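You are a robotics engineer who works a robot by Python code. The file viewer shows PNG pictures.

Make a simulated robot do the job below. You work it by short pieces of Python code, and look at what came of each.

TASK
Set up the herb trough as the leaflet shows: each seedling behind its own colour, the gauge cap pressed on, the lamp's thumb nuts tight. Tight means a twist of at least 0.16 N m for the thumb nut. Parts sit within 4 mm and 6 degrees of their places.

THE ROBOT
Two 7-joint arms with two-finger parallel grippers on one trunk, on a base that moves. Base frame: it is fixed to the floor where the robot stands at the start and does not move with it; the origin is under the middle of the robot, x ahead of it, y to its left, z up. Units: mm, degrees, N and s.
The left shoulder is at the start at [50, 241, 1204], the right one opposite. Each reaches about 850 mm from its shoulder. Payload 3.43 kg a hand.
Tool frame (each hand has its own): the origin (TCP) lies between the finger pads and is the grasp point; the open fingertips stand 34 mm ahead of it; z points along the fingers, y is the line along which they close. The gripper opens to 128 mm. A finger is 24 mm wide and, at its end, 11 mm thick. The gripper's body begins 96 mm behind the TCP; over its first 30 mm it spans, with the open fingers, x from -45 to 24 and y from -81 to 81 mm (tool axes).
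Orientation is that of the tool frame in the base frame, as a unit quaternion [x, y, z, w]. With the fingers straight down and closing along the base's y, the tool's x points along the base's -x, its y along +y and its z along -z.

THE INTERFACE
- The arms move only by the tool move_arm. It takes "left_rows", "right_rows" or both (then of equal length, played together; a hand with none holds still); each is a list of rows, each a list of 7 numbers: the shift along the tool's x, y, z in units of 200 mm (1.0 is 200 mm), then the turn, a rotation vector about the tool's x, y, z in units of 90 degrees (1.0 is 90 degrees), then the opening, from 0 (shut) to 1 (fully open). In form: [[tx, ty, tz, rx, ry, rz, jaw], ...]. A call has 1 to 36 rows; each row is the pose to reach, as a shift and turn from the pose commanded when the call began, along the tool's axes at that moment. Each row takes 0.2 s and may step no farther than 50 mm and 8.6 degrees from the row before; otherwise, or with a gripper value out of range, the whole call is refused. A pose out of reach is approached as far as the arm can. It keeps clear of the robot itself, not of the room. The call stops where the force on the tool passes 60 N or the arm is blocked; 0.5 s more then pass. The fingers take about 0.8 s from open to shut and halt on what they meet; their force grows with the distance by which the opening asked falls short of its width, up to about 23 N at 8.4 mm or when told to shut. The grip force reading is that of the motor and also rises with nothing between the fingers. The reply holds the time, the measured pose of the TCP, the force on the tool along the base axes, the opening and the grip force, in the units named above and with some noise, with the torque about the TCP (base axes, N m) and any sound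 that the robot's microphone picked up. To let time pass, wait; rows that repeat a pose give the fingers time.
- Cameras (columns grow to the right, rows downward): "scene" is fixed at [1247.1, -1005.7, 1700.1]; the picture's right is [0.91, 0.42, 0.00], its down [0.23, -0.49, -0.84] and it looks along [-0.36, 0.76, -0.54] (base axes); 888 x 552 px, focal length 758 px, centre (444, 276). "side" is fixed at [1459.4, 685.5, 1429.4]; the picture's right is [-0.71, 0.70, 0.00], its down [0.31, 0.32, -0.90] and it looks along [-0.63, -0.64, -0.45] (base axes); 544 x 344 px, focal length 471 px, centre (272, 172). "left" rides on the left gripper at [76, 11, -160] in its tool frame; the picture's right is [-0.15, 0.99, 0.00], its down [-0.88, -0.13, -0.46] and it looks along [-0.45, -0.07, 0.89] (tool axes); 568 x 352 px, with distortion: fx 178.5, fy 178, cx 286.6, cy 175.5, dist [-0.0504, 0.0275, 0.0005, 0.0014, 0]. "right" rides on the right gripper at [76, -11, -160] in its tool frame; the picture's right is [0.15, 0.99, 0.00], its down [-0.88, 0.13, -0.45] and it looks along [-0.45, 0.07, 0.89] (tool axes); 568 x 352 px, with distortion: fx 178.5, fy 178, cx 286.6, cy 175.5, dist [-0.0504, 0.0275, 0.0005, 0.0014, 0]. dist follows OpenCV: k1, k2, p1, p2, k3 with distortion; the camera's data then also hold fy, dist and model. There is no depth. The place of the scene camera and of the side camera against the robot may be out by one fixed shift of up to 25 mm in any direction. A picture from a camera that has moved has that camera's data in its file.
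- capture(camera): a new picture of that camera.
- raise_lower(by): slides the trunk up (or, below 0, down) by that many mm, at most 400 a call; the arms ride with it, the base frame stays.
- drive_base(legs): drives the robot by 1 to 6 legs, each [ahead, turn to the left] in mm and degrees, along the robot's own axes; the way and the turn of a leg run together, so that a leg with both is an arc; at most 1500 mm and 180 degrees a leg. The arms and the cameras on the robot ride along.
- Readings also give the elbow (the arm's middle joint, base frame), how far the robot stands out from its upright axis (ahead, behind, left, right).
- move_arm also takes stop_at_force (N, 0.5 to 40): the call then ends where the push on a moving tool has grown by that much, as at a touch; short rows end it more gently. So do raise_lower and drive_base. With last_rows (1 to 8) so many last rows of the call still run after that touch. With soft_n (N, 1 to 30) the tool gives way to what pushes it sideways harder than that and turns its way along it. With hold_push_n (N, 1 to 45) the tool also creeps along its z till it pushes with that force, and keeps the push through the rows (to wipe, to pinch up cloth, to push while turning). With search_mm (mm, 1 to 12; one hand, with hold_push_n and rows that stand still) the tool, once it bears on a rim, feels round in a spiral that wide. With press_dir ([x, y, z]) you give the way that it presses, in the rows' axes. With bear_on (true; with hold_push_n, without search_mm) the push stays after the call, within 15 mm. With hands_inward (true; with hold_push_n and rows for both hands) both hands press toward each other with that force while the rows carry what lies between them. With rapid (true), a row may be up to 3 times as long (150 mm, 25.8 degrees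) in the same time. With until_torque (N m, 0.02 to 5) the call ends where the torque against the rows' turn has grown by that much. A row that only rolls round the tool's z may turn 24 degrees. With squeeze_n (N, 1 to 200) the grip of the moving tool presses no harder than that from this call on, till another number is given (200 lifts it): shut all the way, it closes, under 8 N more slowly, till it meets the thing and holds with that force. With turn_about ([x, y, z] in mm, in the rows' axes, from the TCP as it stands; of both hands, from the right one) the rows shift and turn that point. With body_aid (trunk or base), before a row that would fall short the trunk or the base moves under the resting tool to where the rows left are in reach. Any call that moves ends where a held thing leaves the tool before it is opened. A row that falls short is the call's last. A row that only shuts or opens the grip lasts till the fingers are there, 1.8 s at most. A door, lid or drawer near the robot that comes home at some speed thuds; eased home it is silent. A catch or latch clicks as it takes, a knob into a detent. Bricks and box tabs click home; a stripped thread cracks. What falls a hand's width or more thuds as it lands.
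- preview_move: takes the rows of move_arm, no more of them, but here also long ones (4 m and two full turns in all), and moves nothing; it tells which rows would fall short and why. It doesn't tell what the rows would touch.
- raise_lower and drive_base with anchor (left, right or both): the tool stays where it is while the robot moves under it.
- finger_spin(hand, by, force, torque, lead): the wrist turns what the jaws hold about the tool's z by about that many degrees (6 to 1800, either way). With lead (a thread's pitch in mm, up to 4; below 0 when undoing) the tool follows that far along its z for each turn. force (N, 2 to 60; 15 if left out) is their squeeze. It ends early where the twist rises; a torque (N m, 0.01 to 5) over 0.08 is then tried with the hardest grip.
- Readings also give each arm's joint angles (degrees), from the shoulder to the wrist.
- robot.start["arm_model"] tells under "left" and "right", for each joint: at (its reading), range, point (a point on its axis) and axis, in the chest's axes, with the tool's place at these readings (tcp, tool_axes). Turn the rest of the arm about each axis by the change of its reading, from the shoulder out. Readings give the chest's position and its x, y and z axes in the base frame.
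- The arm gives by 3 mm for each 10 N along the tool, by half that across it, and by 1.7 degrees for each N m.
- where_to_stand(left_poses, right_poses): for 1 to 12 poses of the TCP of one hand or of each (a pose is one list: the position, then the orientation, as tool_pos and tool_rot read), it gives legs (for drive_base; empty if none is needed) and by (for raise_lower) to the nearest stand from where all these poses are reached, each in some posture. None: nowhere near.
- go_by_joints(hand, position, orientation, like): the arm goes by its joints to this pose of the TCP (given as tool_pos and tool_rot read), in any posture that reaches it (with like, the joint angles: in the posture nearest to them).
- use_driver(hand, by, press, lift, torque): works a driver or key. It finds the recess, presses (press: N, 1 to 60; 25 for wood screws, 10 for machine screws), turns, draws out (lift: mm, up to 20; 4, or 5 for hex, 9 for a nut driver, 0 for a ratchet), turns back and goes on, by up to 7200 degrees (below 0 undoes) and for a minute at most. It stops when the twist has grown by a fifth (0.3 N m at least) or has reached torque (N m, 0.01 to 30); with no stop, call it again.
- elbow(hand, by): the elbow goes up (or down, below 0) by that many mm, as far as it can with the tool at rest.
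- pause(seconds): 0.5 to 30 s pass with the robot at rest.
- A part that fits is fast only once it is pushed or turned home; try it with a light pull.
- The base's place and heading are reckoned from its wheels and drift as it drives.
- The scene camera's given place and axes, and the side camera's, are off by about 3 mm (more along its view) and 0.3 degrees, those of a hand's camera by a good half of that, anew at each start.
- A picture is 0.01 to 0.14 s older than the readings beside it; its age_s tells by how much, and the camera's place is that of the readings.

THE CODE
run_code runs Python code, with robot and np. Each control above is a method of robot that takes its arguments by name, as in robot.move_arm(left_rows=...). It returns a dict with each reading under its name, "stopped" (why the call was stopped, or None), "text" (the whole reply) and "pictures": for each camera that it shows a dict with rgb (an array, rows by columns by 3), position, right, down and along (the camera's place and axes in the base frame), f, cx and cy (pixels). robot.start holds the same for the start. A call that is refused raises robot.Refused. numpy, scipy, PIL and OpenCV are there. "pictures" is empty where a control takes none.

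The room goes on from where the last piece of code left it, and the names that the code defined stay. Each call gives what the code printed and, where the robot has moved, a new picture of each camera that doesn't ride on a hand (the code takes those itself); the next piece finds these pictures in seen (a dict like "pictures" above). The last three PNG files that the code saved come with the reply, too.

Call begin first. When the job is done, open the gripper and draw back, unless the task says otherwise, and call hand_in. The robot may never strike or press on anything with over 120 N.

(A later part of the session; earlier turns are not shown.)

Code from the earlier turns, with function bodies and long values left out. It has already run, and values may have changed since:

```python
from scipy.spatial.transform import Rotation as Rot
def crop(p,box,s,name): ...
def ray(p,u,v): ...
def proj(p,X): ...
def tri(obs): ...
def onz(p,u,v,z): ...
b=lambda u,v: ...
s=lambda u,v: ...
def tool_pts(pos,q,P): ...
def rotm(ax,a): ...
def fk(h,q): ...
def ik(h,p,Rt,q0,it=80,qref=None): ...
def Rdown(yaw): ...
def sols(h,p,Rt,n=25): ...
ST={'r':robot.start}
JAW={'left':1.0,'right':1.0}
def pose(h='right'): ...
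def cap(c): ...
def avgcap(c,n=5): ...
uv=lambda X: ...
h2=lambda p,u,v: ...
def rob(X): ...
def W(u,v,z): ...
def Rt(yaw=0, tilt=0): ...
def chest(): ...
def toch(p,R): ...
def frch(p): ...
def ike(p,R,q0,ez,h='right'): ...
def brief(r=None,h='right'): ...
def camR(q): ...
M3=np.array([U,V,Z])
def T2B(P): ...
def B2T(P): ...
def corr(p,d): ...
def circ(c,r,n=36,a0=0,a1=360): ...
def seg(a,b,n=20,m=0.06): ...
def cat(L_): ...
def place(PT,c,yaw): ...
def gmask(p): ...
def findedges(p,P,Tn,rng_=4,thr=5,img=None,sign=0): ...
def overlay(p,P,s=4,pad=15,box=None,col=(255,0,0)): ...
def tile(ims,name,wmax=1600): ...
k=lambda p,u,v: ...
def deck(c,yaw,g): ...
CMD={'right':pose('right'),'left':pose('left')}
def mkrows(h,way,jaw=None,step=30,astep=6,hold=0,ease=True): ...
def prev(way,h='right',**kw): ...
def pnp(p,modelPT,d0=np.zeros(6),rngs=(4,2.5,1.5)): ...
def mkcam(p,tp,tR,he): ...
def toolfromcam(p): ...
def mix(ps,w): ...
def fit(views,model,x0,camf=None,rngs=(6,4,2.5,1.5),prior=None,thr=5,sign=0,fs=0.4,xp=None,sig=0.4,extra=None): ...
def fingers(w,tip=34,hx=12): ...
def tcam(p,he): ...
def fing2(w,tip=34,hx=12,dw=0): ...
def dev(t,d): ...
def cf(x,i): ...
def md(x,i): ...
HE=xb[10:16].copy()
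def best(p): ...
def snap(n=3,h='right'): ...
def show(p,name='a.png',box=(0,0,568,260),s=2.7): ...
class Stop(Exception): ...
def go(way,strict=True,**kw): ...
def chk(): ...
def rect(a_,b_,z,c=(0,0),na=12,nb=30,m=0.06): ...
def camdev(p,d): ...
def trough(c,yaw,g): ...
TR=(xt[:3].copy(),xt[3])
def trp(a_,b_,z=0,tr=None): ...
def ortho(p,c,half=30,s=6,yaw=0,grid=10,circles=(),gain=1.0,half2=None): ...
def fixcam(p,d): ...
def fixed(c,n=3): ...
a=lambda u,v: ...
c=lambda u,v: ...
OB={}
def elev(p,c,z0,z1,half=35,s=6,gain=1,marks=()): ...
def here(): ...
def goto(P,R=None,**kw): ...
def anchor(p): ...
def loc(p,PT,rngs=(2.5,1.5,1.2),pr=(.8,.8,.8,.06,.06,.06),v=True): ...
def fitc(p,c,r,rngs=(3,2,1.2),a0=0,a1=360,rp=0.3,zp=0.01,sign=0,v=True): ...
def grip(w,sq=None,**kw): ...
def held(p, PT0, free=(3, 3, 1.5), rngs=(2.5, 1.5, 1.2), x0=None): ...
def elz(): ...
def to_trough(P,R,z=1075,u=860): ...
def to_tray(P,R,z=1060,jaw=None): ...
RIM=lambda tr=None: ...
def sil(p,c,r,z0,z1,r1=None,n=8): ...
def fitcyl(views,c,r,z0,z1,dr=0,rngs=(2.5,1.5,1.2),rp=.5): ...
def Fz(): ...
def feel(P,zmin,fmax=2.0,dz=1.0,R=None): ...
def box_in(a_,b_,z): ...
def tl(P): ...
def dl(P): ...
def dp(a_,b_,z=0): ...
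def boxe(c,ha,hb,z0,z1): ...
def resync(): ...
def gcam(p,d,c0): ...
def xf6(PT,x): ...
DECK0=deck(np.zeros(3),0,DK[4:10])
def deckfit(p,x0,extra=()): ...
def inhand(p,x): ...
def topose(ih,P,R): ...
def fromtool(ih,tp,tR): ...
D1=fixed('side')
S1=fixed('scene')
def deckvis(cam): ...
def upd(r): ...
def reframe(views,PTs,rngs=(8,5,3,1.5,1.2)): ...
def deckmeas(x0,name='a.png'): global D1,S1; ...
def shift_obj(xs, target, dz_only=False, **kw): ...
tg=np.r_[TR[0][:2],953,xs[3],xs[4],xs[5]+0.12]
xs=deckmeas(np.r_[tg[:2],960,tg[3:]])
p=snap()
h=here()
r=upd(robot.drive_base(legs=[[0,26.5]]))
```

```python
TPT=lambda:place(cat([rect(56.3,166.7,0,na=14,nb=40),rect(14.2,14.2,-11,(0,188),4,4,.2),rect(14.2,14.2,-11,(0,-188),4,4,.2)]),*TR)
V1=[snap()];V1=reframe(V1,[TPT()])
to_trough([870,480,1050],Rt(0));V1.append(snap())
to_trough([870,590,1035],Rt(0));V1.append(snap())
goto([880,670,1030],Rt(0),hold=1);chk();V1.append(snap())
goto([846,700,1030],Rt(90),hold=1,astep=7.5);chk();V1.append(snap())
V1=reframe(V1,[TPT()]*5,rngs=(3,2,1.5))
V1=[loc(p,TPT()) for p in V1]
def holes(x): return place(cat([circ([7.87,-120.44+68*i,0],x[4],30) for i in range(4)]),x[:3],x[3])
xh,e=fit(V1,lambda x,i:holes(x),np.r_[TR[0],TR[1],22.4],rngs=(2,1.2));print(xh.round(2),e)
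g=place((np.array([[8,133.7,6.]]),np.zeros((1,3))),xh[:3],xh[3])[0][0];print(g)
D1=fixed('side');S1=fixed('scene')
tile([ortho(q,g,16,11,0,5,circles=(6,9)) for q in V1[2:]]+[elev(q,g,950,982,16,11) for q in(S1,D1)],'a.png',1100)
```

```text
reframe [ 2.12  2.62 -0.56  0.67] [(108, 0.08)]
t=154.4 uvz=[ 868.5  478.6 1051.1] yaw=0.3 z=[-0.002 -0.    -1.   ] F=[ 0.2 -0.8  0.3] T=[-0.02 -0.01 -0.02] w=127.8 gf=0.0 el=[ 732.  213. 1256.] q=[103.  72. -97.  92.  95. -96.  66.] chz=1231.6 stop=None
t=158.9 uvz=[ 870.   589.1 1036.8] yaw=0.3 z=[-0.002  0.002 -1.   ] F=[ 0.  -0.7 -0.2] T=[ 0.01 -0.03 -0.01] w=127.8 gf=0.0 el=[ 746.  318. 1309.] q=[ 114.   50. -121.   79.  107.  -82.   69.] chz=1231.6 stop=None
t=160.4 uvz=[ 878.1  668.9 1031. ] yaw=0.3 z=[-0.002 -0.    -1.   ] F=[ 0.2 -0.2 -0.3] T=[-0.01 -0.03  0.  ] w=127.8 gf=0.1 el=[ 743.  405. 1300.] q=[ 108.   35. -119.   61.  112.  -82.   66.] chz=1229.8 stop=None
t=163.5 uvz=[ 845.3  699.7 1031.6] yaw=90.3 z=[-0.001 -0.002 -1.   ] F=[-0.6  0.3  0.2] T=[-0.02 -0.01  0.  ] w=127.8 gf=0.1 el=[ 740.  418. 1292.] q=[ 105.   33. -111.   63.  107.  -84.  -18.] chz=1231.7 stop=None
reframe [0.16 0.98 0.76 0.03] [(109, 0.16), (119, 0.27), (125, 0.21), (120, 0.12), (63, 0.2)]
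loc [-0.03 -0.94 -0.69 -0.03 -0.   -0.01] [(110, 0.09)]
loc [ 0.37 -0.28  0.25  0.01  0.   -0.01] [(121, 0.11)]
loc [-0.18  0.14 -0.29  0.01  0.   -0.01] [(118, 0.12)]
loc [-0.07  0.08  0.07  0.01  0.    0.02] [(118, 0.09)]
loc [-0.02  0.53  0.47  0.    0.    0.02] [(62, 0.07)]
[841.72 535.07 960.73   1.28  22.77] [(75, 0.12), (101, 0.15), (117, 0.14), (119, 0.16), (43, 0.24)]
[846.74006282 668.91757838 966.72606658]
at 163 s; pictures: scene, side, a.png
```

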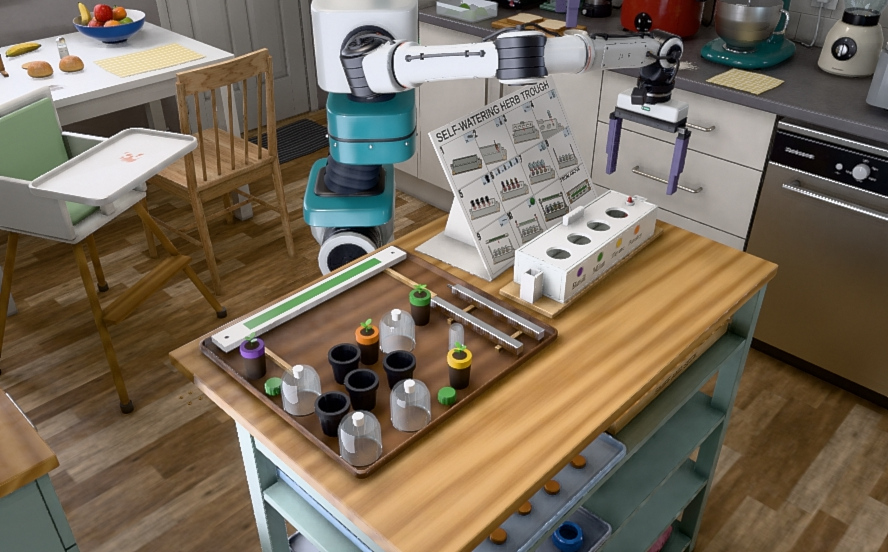

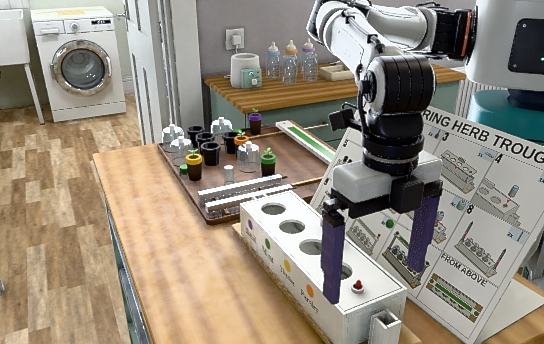

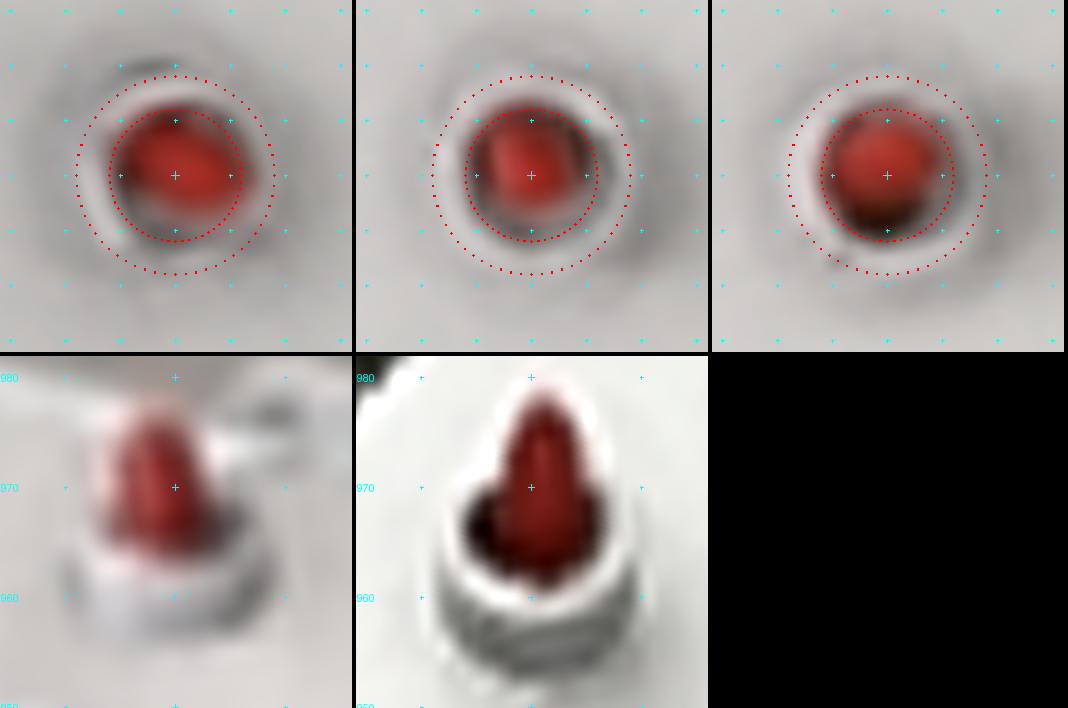

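```python
DKT=xh.copy();GAUGE=np.array([846.5,669.0,966.5])
HOLE=[place((np.array([[7.87,-120.44+68*i,0]]),np.zeros((1,3))),xh[:3],xh[3])[0][0] for i in range(4)];print(np.round(HOLE,1))
c0=OB['cap'];to_tray([c0[0]+45,c0[1],1000],Rt(0),jaw=60/128);pa=snap()
goto([c0[0],c0[1],985],hold=2,jaw=38/128);p=snap()
xc=fitc([pa,p],[c0[0],c0[1],929],11.3,zp=1.0)
D1=fixed('side');S1=fixed('scene')
tile([ortho(q,xc[:3],22,9,circles=(xc[3],),gain=1.2) for q in(pa,p)]+[ortho(p,np.r_[xc[:2],885],22,9,circles=(xc[3],),gain=1.2),elev(D1,xc,875,945,20,8),elev(S1,xc,870,945,20,8)],'a.png',1250)
```

```text
[[852.3 414.8 960.7]
 [850.8 482.8 960.7]
 [849.2 550.8 960.7]
 [847.7 618.8 960.7]]
t=170.5 uvz=[ 880.9  153.6 1002.1] yaw=-0.1 z=[-0.006 -0.003 -1.   ] F=[-0.2  0.  -0.5] T=[ 0.01 -0.02  0.03] w=59.3 gf=0.2 el=[ 596.   68. 1204.] q=[106. 111. -98.  86.  84. -97.  20.] chz=1232.2 stop=None
t=171.3 uvz=[836.7 154.4 985.4] yaw=-0.1 z=[-0.003 -0.005 -1.   ] F=[0.3 0.2 1.1] T=[ 0.03 -0.02  0.  ] w=37.4 gf=0.0 el=[ 556.   52. 1195.] q=[104. 119. -98.  97.  84. -95.  24.] chz=1232.2 stop=None
circle [835.83 152.81 929.81  12.01] [(32, 0.29), (25, 0.25)]
at 171 s; pictures: scene, side, a.png
```

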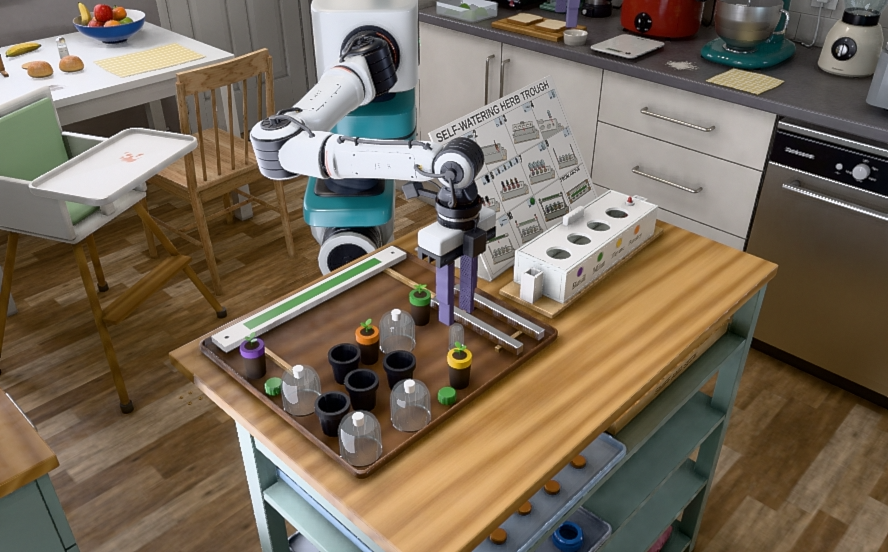

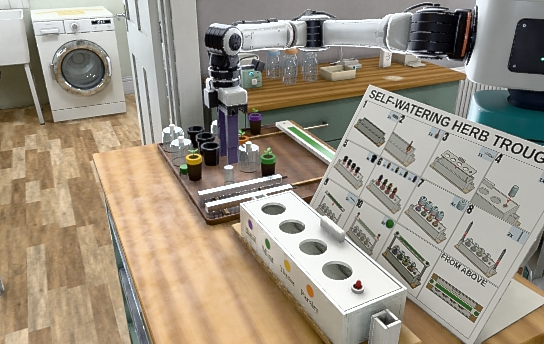

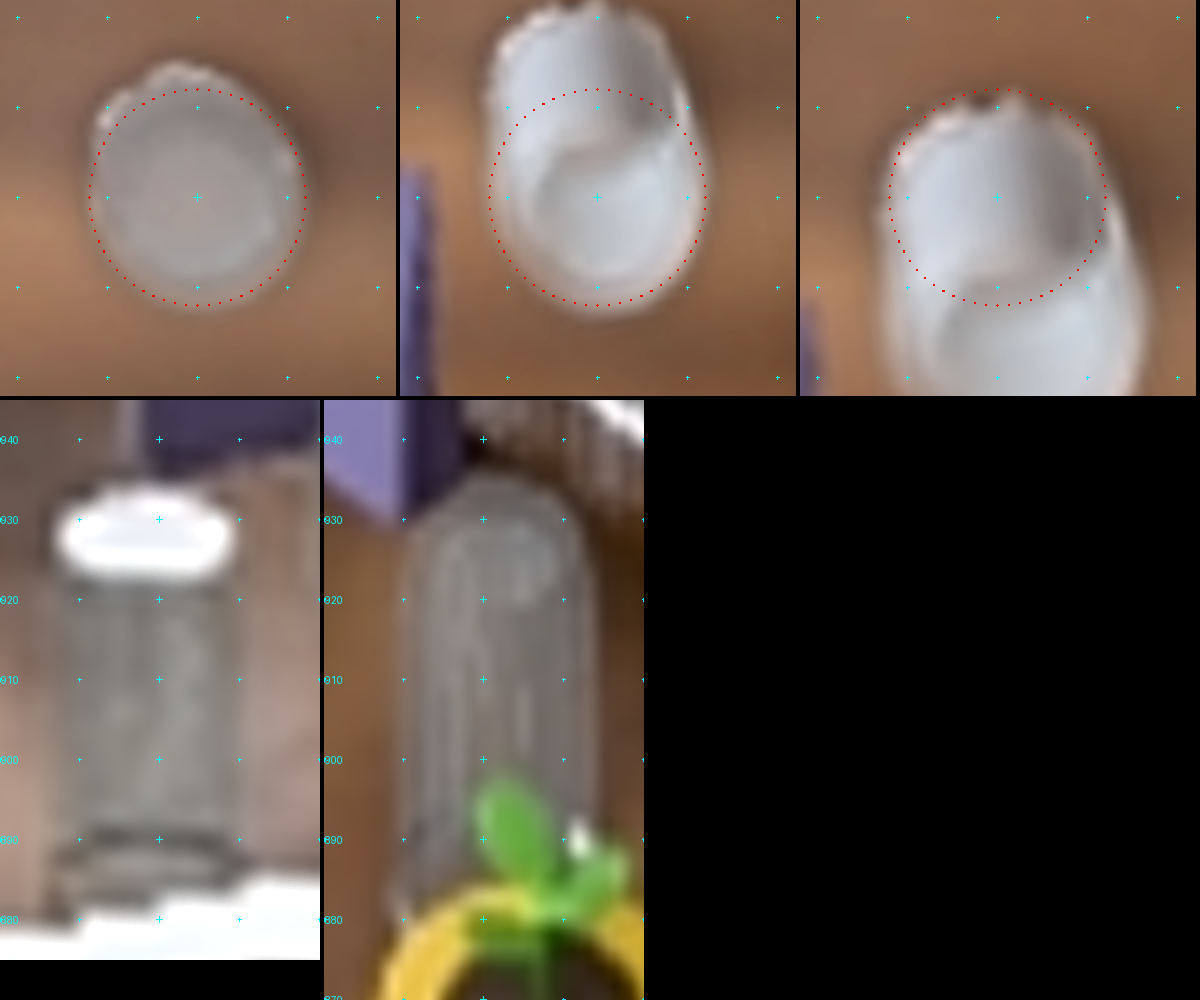

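```python
anchor(p)
goto([836.4,152.5,972],Rt(0),show=False)
goto([836.4,152.5,940],Rt(0),stop_at_force=5,hold=1)
grip(0,200)
pg=snap()
goto([836.4,152.5,985],step=15)
to_trough([GAUGE[0],GAUGE[1],1045],Rt(0))
def DPTT(hs=(0,1,2,3)): return cat([TPT()]+[circ(HOLE[i],22.7,24) for i in hs])
p=loc(snap(),DPTT());anchor(p);print(here(),B2T(p['tR'][:,2]))
D1=fixed('side');S1=fixed('scene')
x=fitcyl([D1,S1],here(),11.7,992,1002)
tile([elev(D1,here(),950,1030,25,7),elev(S1,here(),950,1030,25,7),ortho(p,here()-[0,0,55],22,9,circles=(11.7,)),ortho(p,here()-[0,0,11],22,9,circles=(11.7,))],'a.png')
```

```text
t=173.6 uvz=[835.8 151.7 942.3] yaw=-0.1 z=[ 0.002  0.    -1.   ] F=[0.6 0.6 0.7] T=[-0.03  0.01 -0.01] w=37.4 gf=0.0 el=[ 550.   52. 1193.] q=[ 104.  120. -105.   96.   83.  -88.   23.] chz=1228.1 stop=None
t=174.7 uvz=[835.8 151.7 942.3] yaw=-0.1 z=[ 0.002  0.    -1.   ] F=[ 0.   1.2 -0.1] T=[-0.01  0.03  0.02] w=23.0 gf=22.7 el=[ 550.   52. 1193.] q=[ 104.  120. -105.   96.   83.  -88.   23.] chz=1228.1 stop=None
t=176.2 uvz=[837.8 150.4 987.7] yaw=-0.1 z=[ 0.002  0.    -1.   ] F=[ 0.3 -0.1  0.2] T=[-0.01 -0.    0.04] w=23.0 gf=23.3 el=[ 552.   53. 1193.] q=[104. 119. -98.  97.  84. -96.  23.] chz=1230.3 stop=None
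t=185.2 uvz=[ 845.4  666.4 1049.5] yaw=-0.1 z=[ 0.002  0.    -1.   ] F=[-0.8 -0.7 -0.2] T=[ 0.01 -0.02  0.  ] w=23.0 gf=22.8 el=[ 737.  385. 1320.] q=[ 112.   38. -119.   71.  112.  -82.   73.] chz=1231.4 stop=None
loc [ 0.22  1.09 -0.61  0.03  0.    0.02] [(209, 0.14)]
[ 846.06961623  667.7061592  1048.21614366] [ 0.00220206  0.00160301 -0.99999629]
cyl [845.39 668.73  11.18] [(14, 0.26), (10, 0.12)]
at 185 s; pictures: scene, side, a.png
```

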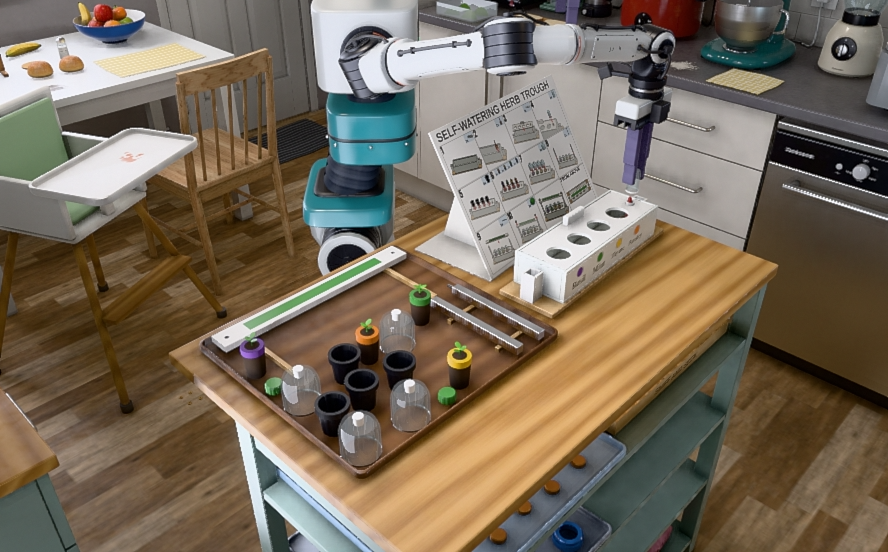

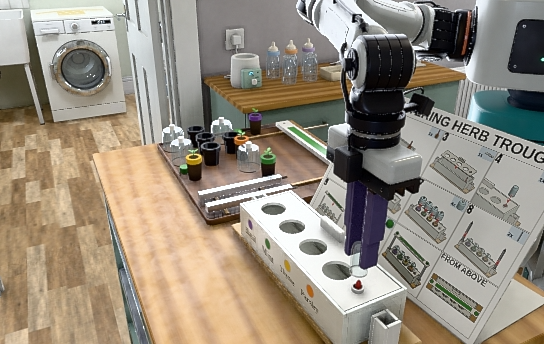

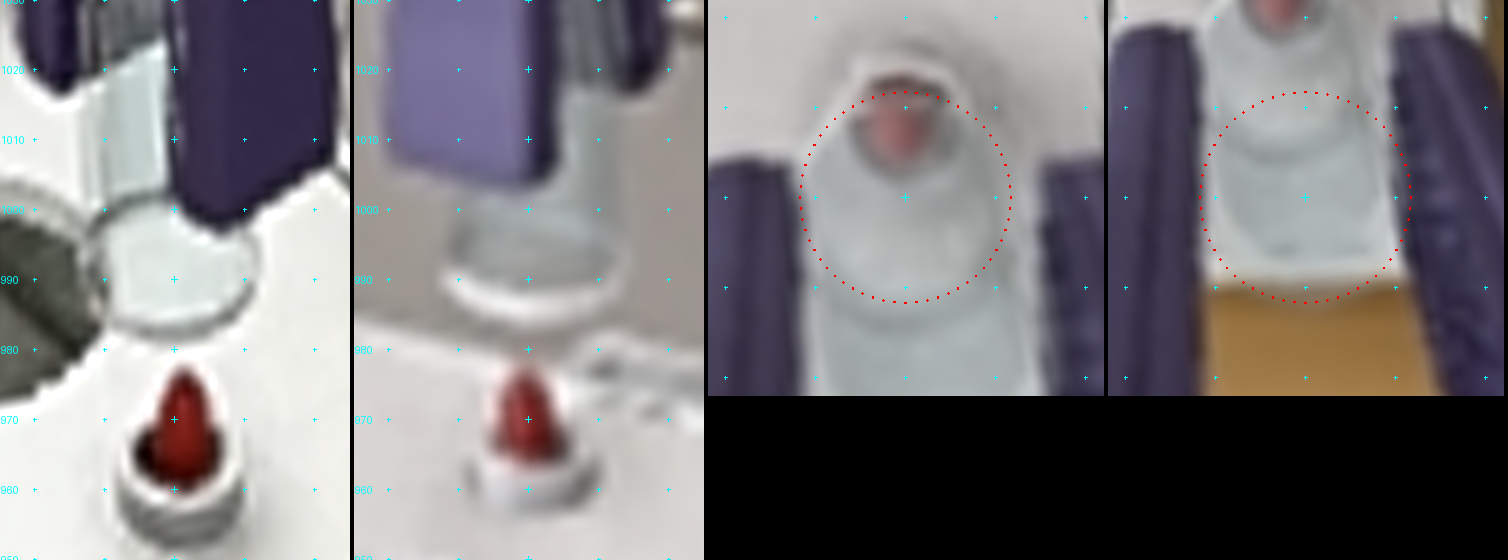

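```python
goto([846.0,669.2,1025],Rt(0),hold=2,step=8)
p=loc(snap(),DPTT());anchor(p);print(here(),B2T(p['tR'][:,2]))
D1=fixed('side',5);S1=fixed('scene',5)
tile([elev(D1,GAUGE,945,995,22,11),elev(S1,GAUGE,945,995,22,11),ortho(p,GAUGE,22,11,circles=(9,11.7,))],'a.png')
```

```text
t=186.6 uvz=[ 844.9  669.  1025.6] yaw=-0.1 z=[ 0.002  0.    -1.   ] F=[-0.8 -0.9 -0.3] T=[ 0.    0.   -0.01] w=23.0 gf=23.0 el=[ 742.  389. 1310.] q=[ 110.   38. -119.   72.  110.  -80.   73.] chz=1231.4 stop=None
loc [ 0.22  0.34 -0.65  0.04 -0.    0.02] [(203, 0.14)]
[ 845.73444794  669.54886318 1024.59452925] [ 0.00114229  0.00114975 -0.99999869]
at 187 s; pictures: scene, side, a.png
```

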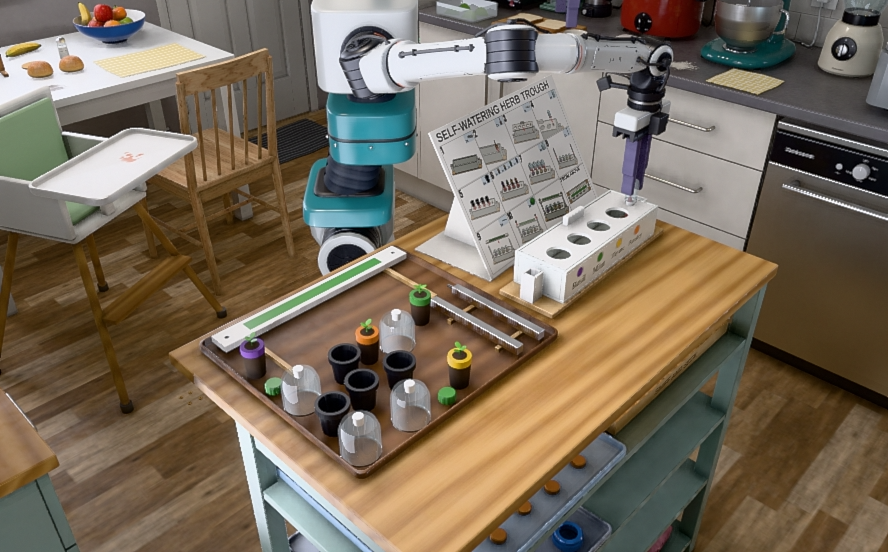

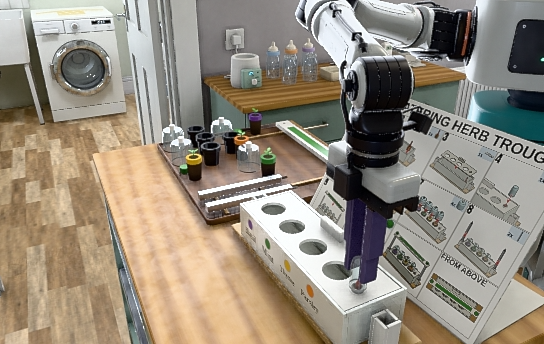

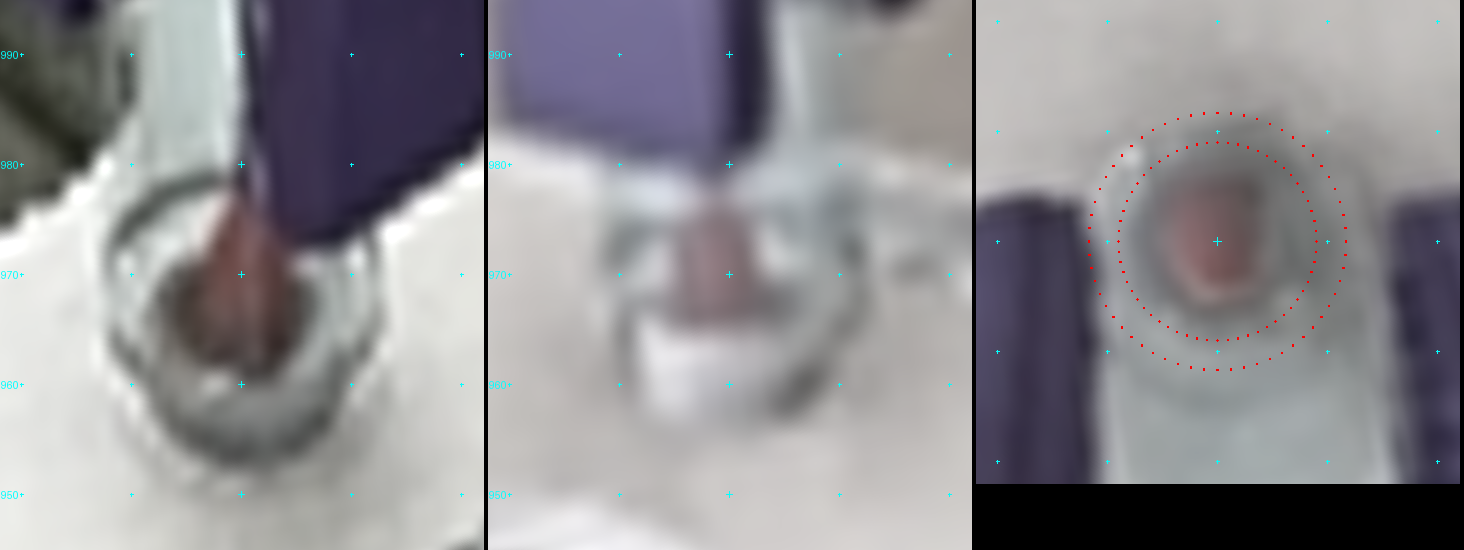

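```python
def feel(P,zmin,fmax=2.0,dz=1.0,R=None,**kw):
    z=here()[2]
    known=('time_s','left_','right_','trunk travel','robot x','stands out','chest ','right joints allow','left joints allow')
    while z>zmin:
        z-=dz;r=goto([P[0],P[1],z],R,hold=2,show=False,**kw)
        print(round(z,1),uv(r['right_tool_pos']),B2T(r['right_ft_force']).round(1),B2T(r['right_torque']).round(2),r['right_grip_width'],[l for l in r['text'].split('\n') if not l.startswith(known)])
        if Fz()>fmax: return True
    return False
feel([846.0,669.3],1008,16)
p=loc(snap(),DPTT());print(B2T(p['tp']))
D1=fixed('side',5);S1=fixed('scene',5)
tile([elev(D1,GAUGE,945,995,22,11),elev(S1,GAUGE,945,995,22,11),ortho(p,GAUGE,22,11,circles=(9,11.7,))],'a.png')
```

```text
1023.6 [ 845.3  668.1 1024.6] [-0.4 -0.4  0.2] [-0.04 -0.03  0.01] 23.0 []
1022.6 [ 845.4  668.2 1024.5] [1.2 0.3 1.5] [-0.01 -0.01  0.  ] 23.0 []
1021.6 [ 845.3  668.2 1024.4] [ 0.7 -0.3  3.9] [-0.05  0.   -0.02] 23.0 []
1020.6 [ 845.3  668.2 1024.4] [ 0.6 -1.7  5. ] [0.   0.03 0.05] 23.0 []
1019.6 [ 845.4  668.4 1024.3] [-0.5 -1.8  9.3] [-0.03  0.1   0.04] 23.0 []
1018.6 [ 845.2  668.5 1024.3] [ 0.4 -2.3 11. ] [-0.04  0.05 -0.03] 23.0 []
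1017.6 [ 845.2  668.5 1024.2] [ 0.3 -0.5 11.6] [-0.07  0.06  0.03] 23.0 []
1016.6 [ 845.1  667.  1018.5] [-1.5 -1.1  4.7] [-0.07  0.05  0.01] 23.0 ['heard: snap']
1015.6 [ 845.2  667.  1018.5] [-1.2 -0.4  5.2] [-0.04  0.03  0.04] 23.0 []
1014.6 [ 845.2  666.9 1018.5] [-1.4  1.2  6.4] [-0.07  0.02  0.05] 23.0 []
1013.6 [ 845.2  666.9 1018.5] [-1.8  0.6  7.8] [-0.05  0.02  0.03] 23.0 []
1012.6 [ 845.1  667.  1018.5] [-2.5 -2.1 10. ] [-0.09  0.04  0.  ] 23.0 []
1011.6 [ 845.1  667.  1018.5] [-2.8 -2.8 12.4] [-0.13  0.05  0.  ] 23.0 []
CMD reset, off by [-0.9 -2.2  7.8]
1010.6 [ 845.1  667.1 1018.4] [-2.  -4.  15.2] [-0.21  0.07  0.03] 23.0 []
1009.6 [ 845.6  669.2 1013.6] [-1.1 -8.2 21.2] [-0.28  0.01  0.01] 23.3 []
loc [ 0.85  0.74 -1.13  0.05 -0.    0.  ] [(191, 0.14)]
[ 845.82360217  669.56369278 1012.00807568]
at 197 s; pictures: scene, side, a.png
```

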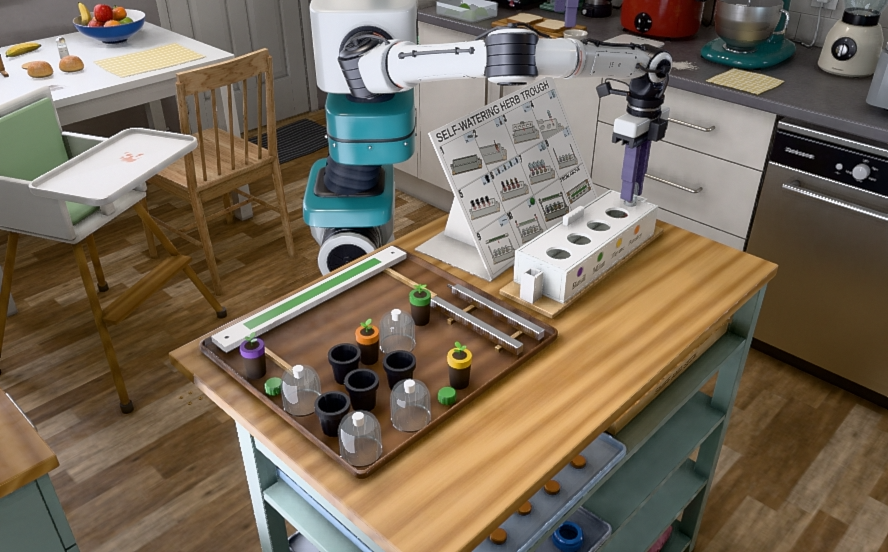

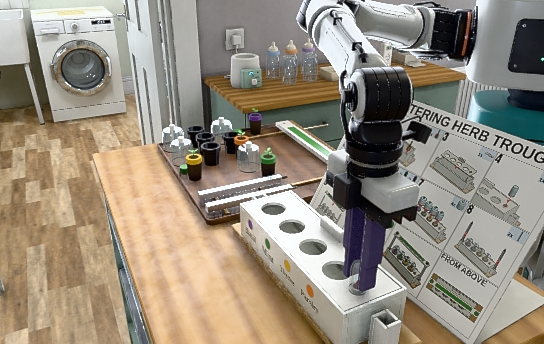

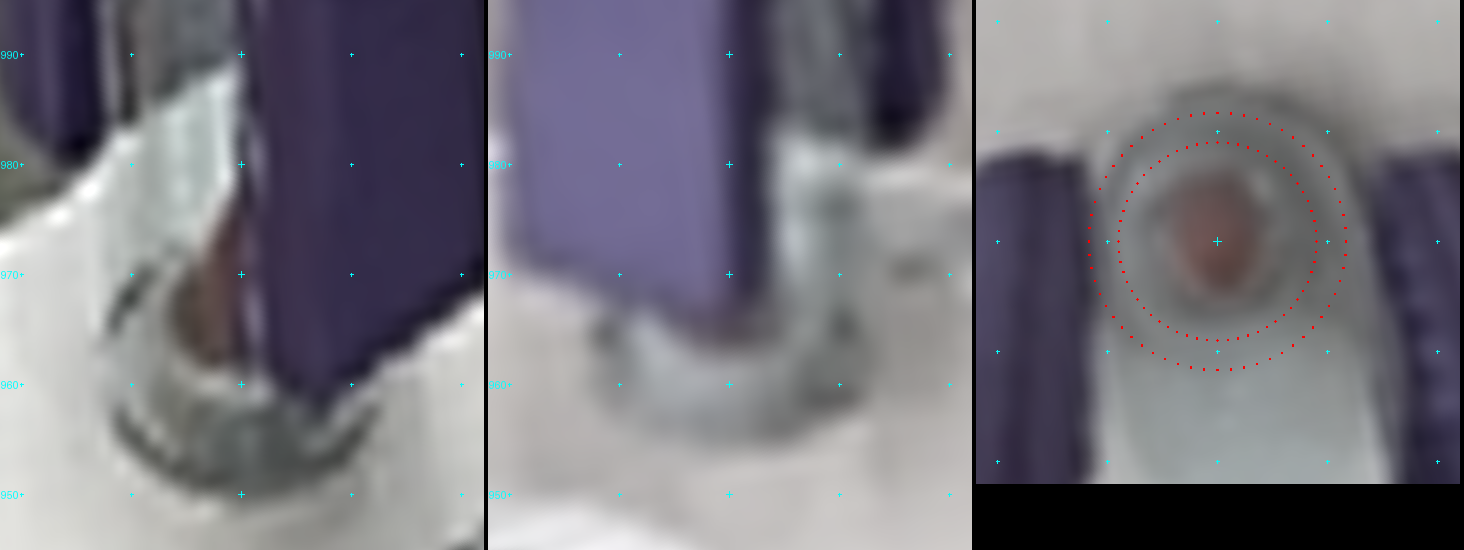

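```python
def _go(way,h='right',jaw=None,step=30,astep=6,hold=0,ease=True,show=True,**kw):
    rows,j,end=mkrows(h,way,jaw,step,astep,hold,ease)
    assert len(rows)<=36,len(rows)
    r=upd(robot.move_arm(**{h+'_rows':rows},**kw));JAW[h]=j
    p,R=pose(h)
    if r['stopped'] or 'out of reach' in r['text'] or any(k_ in kw for k_ in('hold_push_n','soft_n')): CMD[h]=(p,R if (not r['stopped'] or 'until_torque' in kw or np.degrees(Rot.from_matrix(R@end[1].T).magnitude())>1) else end[1])
    else: CMD[h]=end
    if show or r['stopped']: brief(r,h)
    return r
h=here();goto(h+[0,0,8],hold=2)
grip(40)
resync();h=here();goto([846,669,1065],step=15,hold=1)
D1=fixed('side',5);S1=fixed('scene',5)
tile([elev(D1,GAUGE,945,1020,22,9),elev(S1,GAUGE,945,1020,22,9)],'a.png')
```

```text
t=197.9 uvz=[ 845.5  669.7 1013.7] yaw=-0.1 z=[ 0.002 -0.002 -1.   ] F=[-1.6 -3.2  5.9] T=[-0.12  0.01  0.03] w=23.0 gf=23.1 el=[ 743.  396. 1302.] q=[ 108.   37. -119.   71.  110.  -79.   73.] chz=1231.3 stop=None
t=200.4 uvz=[ 845.6  670.6 1016.4] yaw=-0.1 z=[ 0.002 -0.002 -1.   ] F=[ 0.1  0.3 -0.1] T=[-0.01 -0.    0.  ] w=40.0 gf=0.0 el=[ 742.  392. 1306.] q=[ 108.   38. -119.   71.  109.  -79.   74.] chz=1231.9 stop=None
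t=202.7 uvz=[ 848.9  668.3 1057.8] yaw=0.2 z=[-0.002  0.002 -1.   ] F=[-0.4 -0.   0.1] T=[ 0.    0.   -0.03] w=40.0 gf=0.1 el=[ 738.  389. 1316.] q=[ 111.   38. -116.   69.  110.  -84.   72.] chz=1231.9 stop=None
at 203 s; pictures: scene, side, a.png
```

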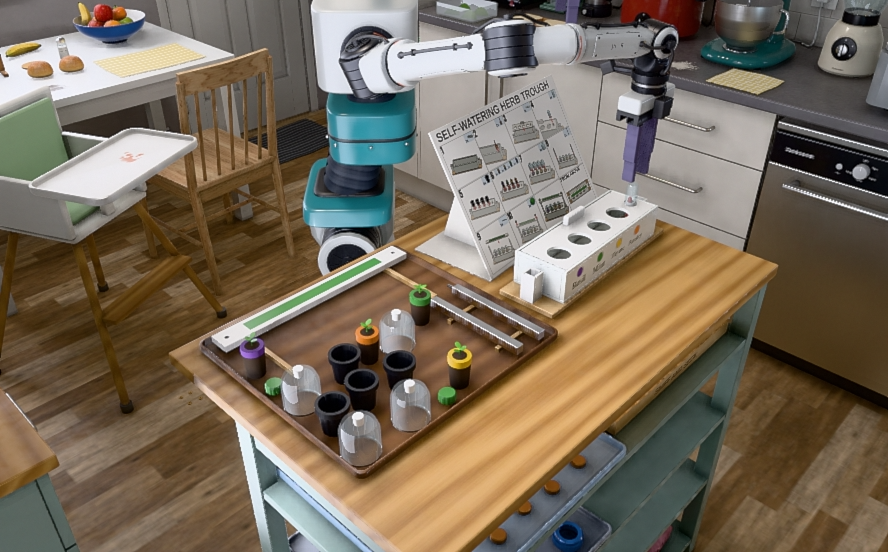

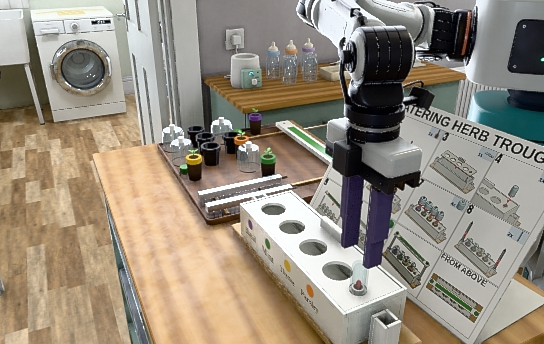

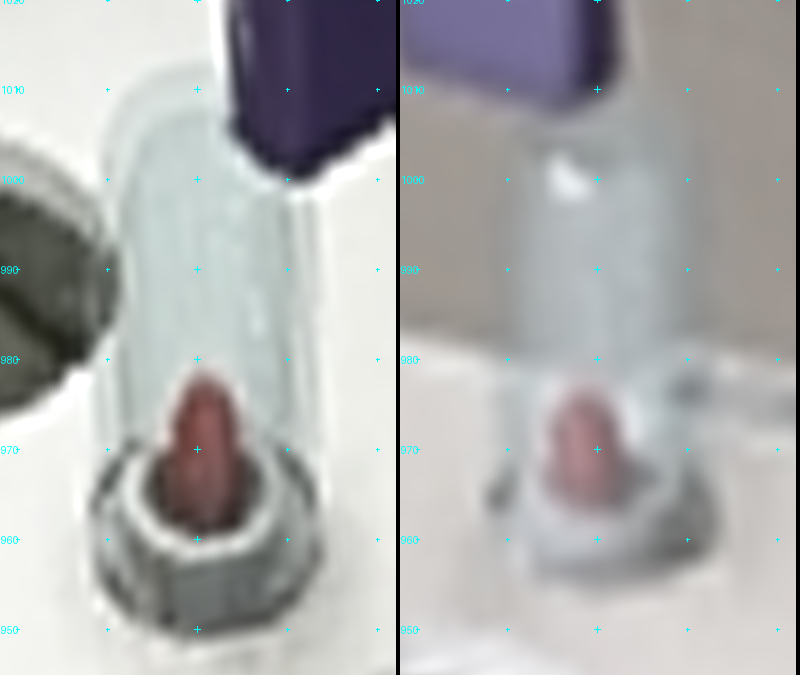

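```python
RAD={'pot':25,'dom':30.5,'pur':19,'gre':19,'yel':19,'ora':19,'nut':14}
ONTRAY={n:OB[n] for n in OB if n[:3] in RAD and n[:3]!='nut'}
def clear(c,yaw,w,obs,th=12):
    # min gap between the two finger rectangles and circles obs [(u,v,r)]
    a_=np.radians(yaw);ex=np.array([np.cos(a_),np.sin(a_)]);ey=np.array([-np.sin(a_),np.cos(a_)]);m=99
    for (u,v,r_) in obs:
        d=np.array([u,v])-c[:2];x,y=abs(d@ex),abs(d@ey)
        m=min(m,np.hypot(max(0,x-12),max(0,w/2-y,y-w/2-th))-r_)
    return m
def trayobs(n): return [(X[0],X[1],RAD[k_[:3]]) for k_,X in ONTRAY.items() if k_!=n]
tmp=dict(ONTRAY)
for n in('pot4','pot3','pot1','pot2'):
    print(n,[(y,round(clear(OB[n],y,62,trayobs(n)))) for y in range(-90,90,15)]);ONTRAY.pop(n)
ONTRAY=tmp
handle=[tuple(trp(-39.5,b_)[:2])+(6,) for b_ in range(-24,25,4)]
for i in range(4):
    obs=handle+[(GAUGE[0],GAUGE[1],12)]+[(HOLE[j][0],HOLE[j][1],25) for j in range(4) if j!=i]
    print(i,[(y,round(clear(HOLE[i],y,60,obs))) for y in range(-90,90,15)])
p=loc(snap(),DPTT());anchor(p)
to_tray([OB['pot4'][0]+30,OB['pot4'][1],1025],Rt(0),jaw=70/128);p=snap()
tile([ortho(p,OB[n],35,5,circles=(19.7,25),gain=1.8) for n in('pot4','pot3','pot1','pot2')],'a.png')
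```

```text
pot4 [(-90, 6), (-75, 15), (-60, 18), (-45, 7), (-30, 1), (-15, 2), (0, 1), (15, 2), (30, 4), (45, 2), (60, 3), (75, 2)]
pot3 [(-90, 0), (-75, 6), (-60, 5), (-45, 6), (-30, 0), (-15, -7), (0, -7), (15, -7), (30, -6), (45, 2), (60, 1), (75, 2)]
pot1 [(-90, 31), (-75, 29), (-60, 20), (-45, 12), (-30, 1), (-15, -8), (0, -7), (15, -8), (30, -6), (45, 4), (60, 14), (75, 22)]
pot2 [(-90, -9), (-75, -10), (-60, -3), (-45, 8), (-30, 17), (-15, 25), (0, 27), (15, 19), (30, 10), (45, -1), (60, -9), (75, -10)]
0 [(-90, 38), (-75, 31), (-60, 23), (-45, 12), (-30, 3), (-15, -1), (0, 1), (15, -1), (30, 2), (45, 11), (60, 21), (75, 29)]
1 [(-90, 10), (-75, 20), (-60, 23), (-45, 12), (-30, 3), (-15, -1), (0, 1), (15, -1), (30, 2), (45, 6), (60, 8), (75, 6)]
2 [(-90, 0), (-75, -1), (-60, 0), (-45, 3), (-30, 3), (-15, -1), (0, 1), (15, -1), (30, 2), (45, 11), (60, 1), (75, -2)]
3 [(-90, 36), (-75, 29), (-60, 21), (-45, 12), (-30, 2), (-15, -5), (0, -4), (15, -5), (30, 0), (45, 11), (60, 19), (75, 27)]
loc [ 0.38  0.03 -0.8   0.08 -0.01 -0.05] [(204, 0.19)]
t=209.7 uvz=[ 865.2   24.9 1027.7] yaw=0.2 z=[-0.002  0.002 -1.   ] F=[-0.1 -1.3 -0.7] T=[-0.01  0.01  0.01] w=69.8 gf=0.0 el=[ 572.   56. 1233.] q=[ 91. 116. -84.  69.  87. -96.  -2.] chz=1232.6 stop=None
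at 210 s; pictures: scene, side, a.png
```

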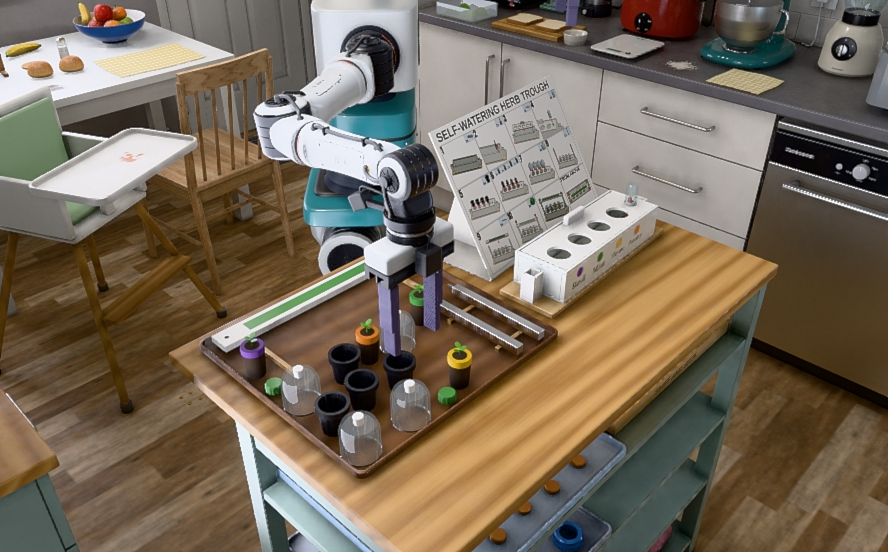

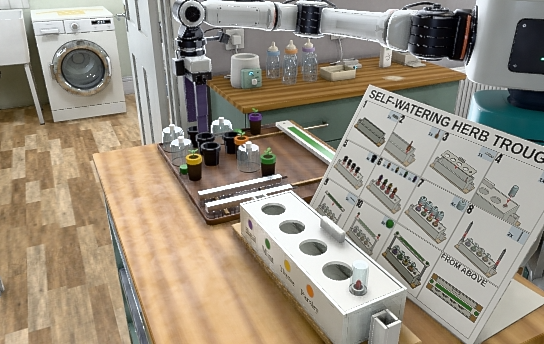

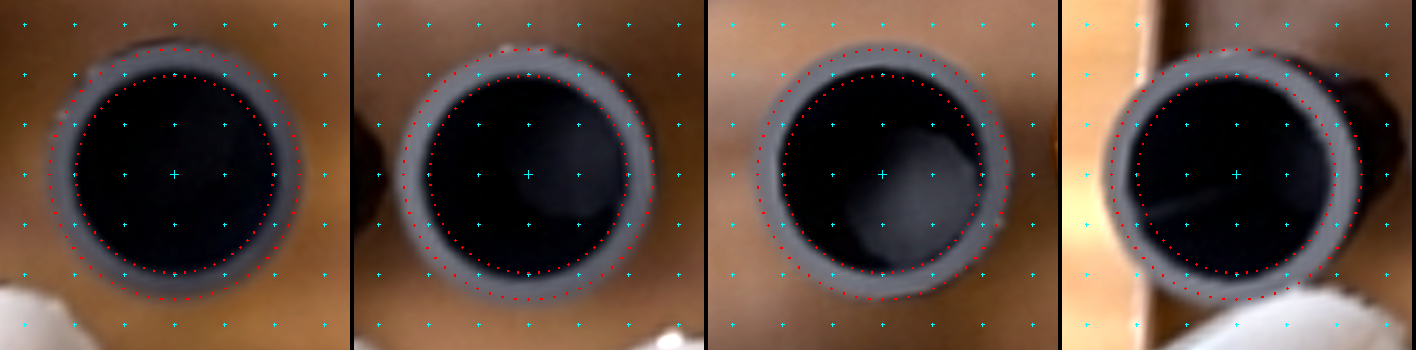

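```python
RAD['pot']=26
def est(p): 
    r=p['raw'];tp,tR=mix([r['tool'],toolfromcam(r)],[1,1.2]);return tp
def snap0(n=3):
    # pose from the readings only
    p=avgcap('right',n);p['w']=ST['r']['right_grip_width'];tp,tR=mix([p['tool'],toolfromcam(p)],[1,1.2])
    if np.degrees(Rot.from_matrix(tR@CMD['right'][1].T).magnitude())<0.8: tR=mix([(tp,tR),(tp,CMD['right'][1])],[2,1])[1]
    q=mkcam(p,tp,tR,HE);q['raw']=p;return q
def anchorp(p): CMD['right']=(p['tp'].copy(),CMD['right'][1])
def pick_round(n,yaw,w,tipz,ztop,r,sign=0,sq=200,zh=1020,tilt=0,name='a.png',mid=14,approach=True,gain=1.5,rngs=(3,2,1.2)):
    c=np.array([OB[n][0],OB[n][1],ztop]);R=Rt(yaw,tilt);ax=B2T(R[:,2])
    tcp=lambda c,z:np.array([c[0],c[1],z])-34*ax
    if approach: to_tray(tcp(c,zh-34),R,jaw=w/128,z=max(1060,here()[2]))
    if abs(ST['r']['right_grip_width']-w)>2: grip(w,200)
    p=snap0();x=fitc(p,c,r,sign=sign,rngs=rngs);anchorp(p);ims=[ortho(p,x[:3],35,5,circles=(x[3],),gain=gain)]
    assert np.linalg.norm(x[:2]-c[:2])<5
    goto(tcp(x,ztop+mid),R,hold=2,show=False)
    p=snap0();x2=fitc(p,x[:3],r,sign=sign,rngs=(2.5,1.5,1.2));anchorp(p);ims.append(ortho(p,x2[:3],35,5,circles=(x2[3],),gain=gain))
    assert np.linalg.norm(x2[:2]-x[:2])<3
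    tgt=tcp(x2,tipz)
    r_=goto(tgt,R,hold=2,stop_at_force=4,step=6,ease=False)
    if r_['stopped']: tile(ims,name);raise Stop('touch')
    for it in range(2):
        p=snap0();dz=tgt[2]-B2T(p['tp'])[2]
        if abs(dz)<0.8: break
        anchorp(p);goto([here()[0],here()[1],tgt[2]],hold=2,show=False)
    p=snap0();print('at',B2T(p['tp']).round(1));ims.append(ortho(p,x2[:3],35,5,circles=(x2[3],),gain=gain))
    grip(0,sq)
    p0=snap0();h=here();goto(h+[0,0,25],step=8,hold=1)
    p=snap0();zt=B2T(p0['tp'])[2]-ztop
    c0=B2T(p['tp'])+(x2[:3]-B2T(p0['tp']))
    xh_=fitc(p,c0,r,sign=sign,rngs=(2.5,1.5,1.2));ims.append(ortho(p,xh_[:3],35,5,circles=(xh_[3],),gain=gain))
    off=(M3@p['tR']).T@(xh_[:3]-B2T(p['tp']));print('in hand',off.round(2));tile(ims,name);ONTRAY.pop(n,None);return off
def bestyaw(n,w,ys=range(-90,91,5)):
    return sorted([(round(clear(OB[n],y,w,trayobs(n)),1),y) for y in ys])[::-1][:4]
print(bestyaw('pot4',64))
off=pick_round('pot4',-65,64,926.3,933,20.7,sign=-1,sq=15)
```

```text
[(np.float64(18.8), -65), (np.float64(17.9), -70), (np.float64(16.8), -60), (np.float64(14.9), -75)]
t=214.4 uvz=[ 834.6   25.8 1023.5] yaw=-65.0 z=[ 0.002 -0.001 -1.   ] F=[-0.1 -0.1 -0.6] T=[-0.    0.01  0.01] w=63.7 gf=0.0 el=[ 535.   42. 1235.] q=[ 90. 122. -85.  78.  89. -95.  66.] chz=1232.6 stop=None
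circle [835.32  24.68 933.    20.58] [(36, 0.05)]
circle [834.48  24.74 933.    20.58] [(36, 0.11)]
t=216.7 uvz=[834.7  25.1 961.4] yaw=-65.0 z=[ 0.002 -0.001 -1.   ] F=[ 0.3 -0.1 -0.6] T=[-0.    0.01  0.01] w=63.7 gf=0.0 el=[ 537.   44. 1223.] q=[ 93. 122. -97.  77.  90. -85.  66.] chz=1232.6 stop=None
at [834.4  26.  960.8]
t=218.3 uvz=[834.7  25.1 961.4] yaw=-65.0 z=[ 0.002 -0.001 -1.   ] F=[-1.4  0.4 -0.3] T=[0.03 0.02 0.01] w=50.2 gf=13.6 el=[ 537.   44. 1223.] q=[ 93. 122. -97.  77.  90. -85.  66.] chz=1232.6 stop=None
t=219.8 uvz=[835.1  22.7 984.5] yaw=-65.0 z=[ 0.002 -0.001 -1.   ] F=[ 0.  -0.7 -0.7] T=[ 0.02 -0.03  0.04] w=50.2 gf=13.5 el=[ 535.   40. 1226.] q=[ 91. 122. -91.  77.  90. -89.  65.] chz=1227.5 stop=None
circle [835.65  23.42 956.84  20.72] [(35, 0.08)]
in hand [-0.68  0.18 27.85]
at 220 s; pictures: scene, side, a.png
```

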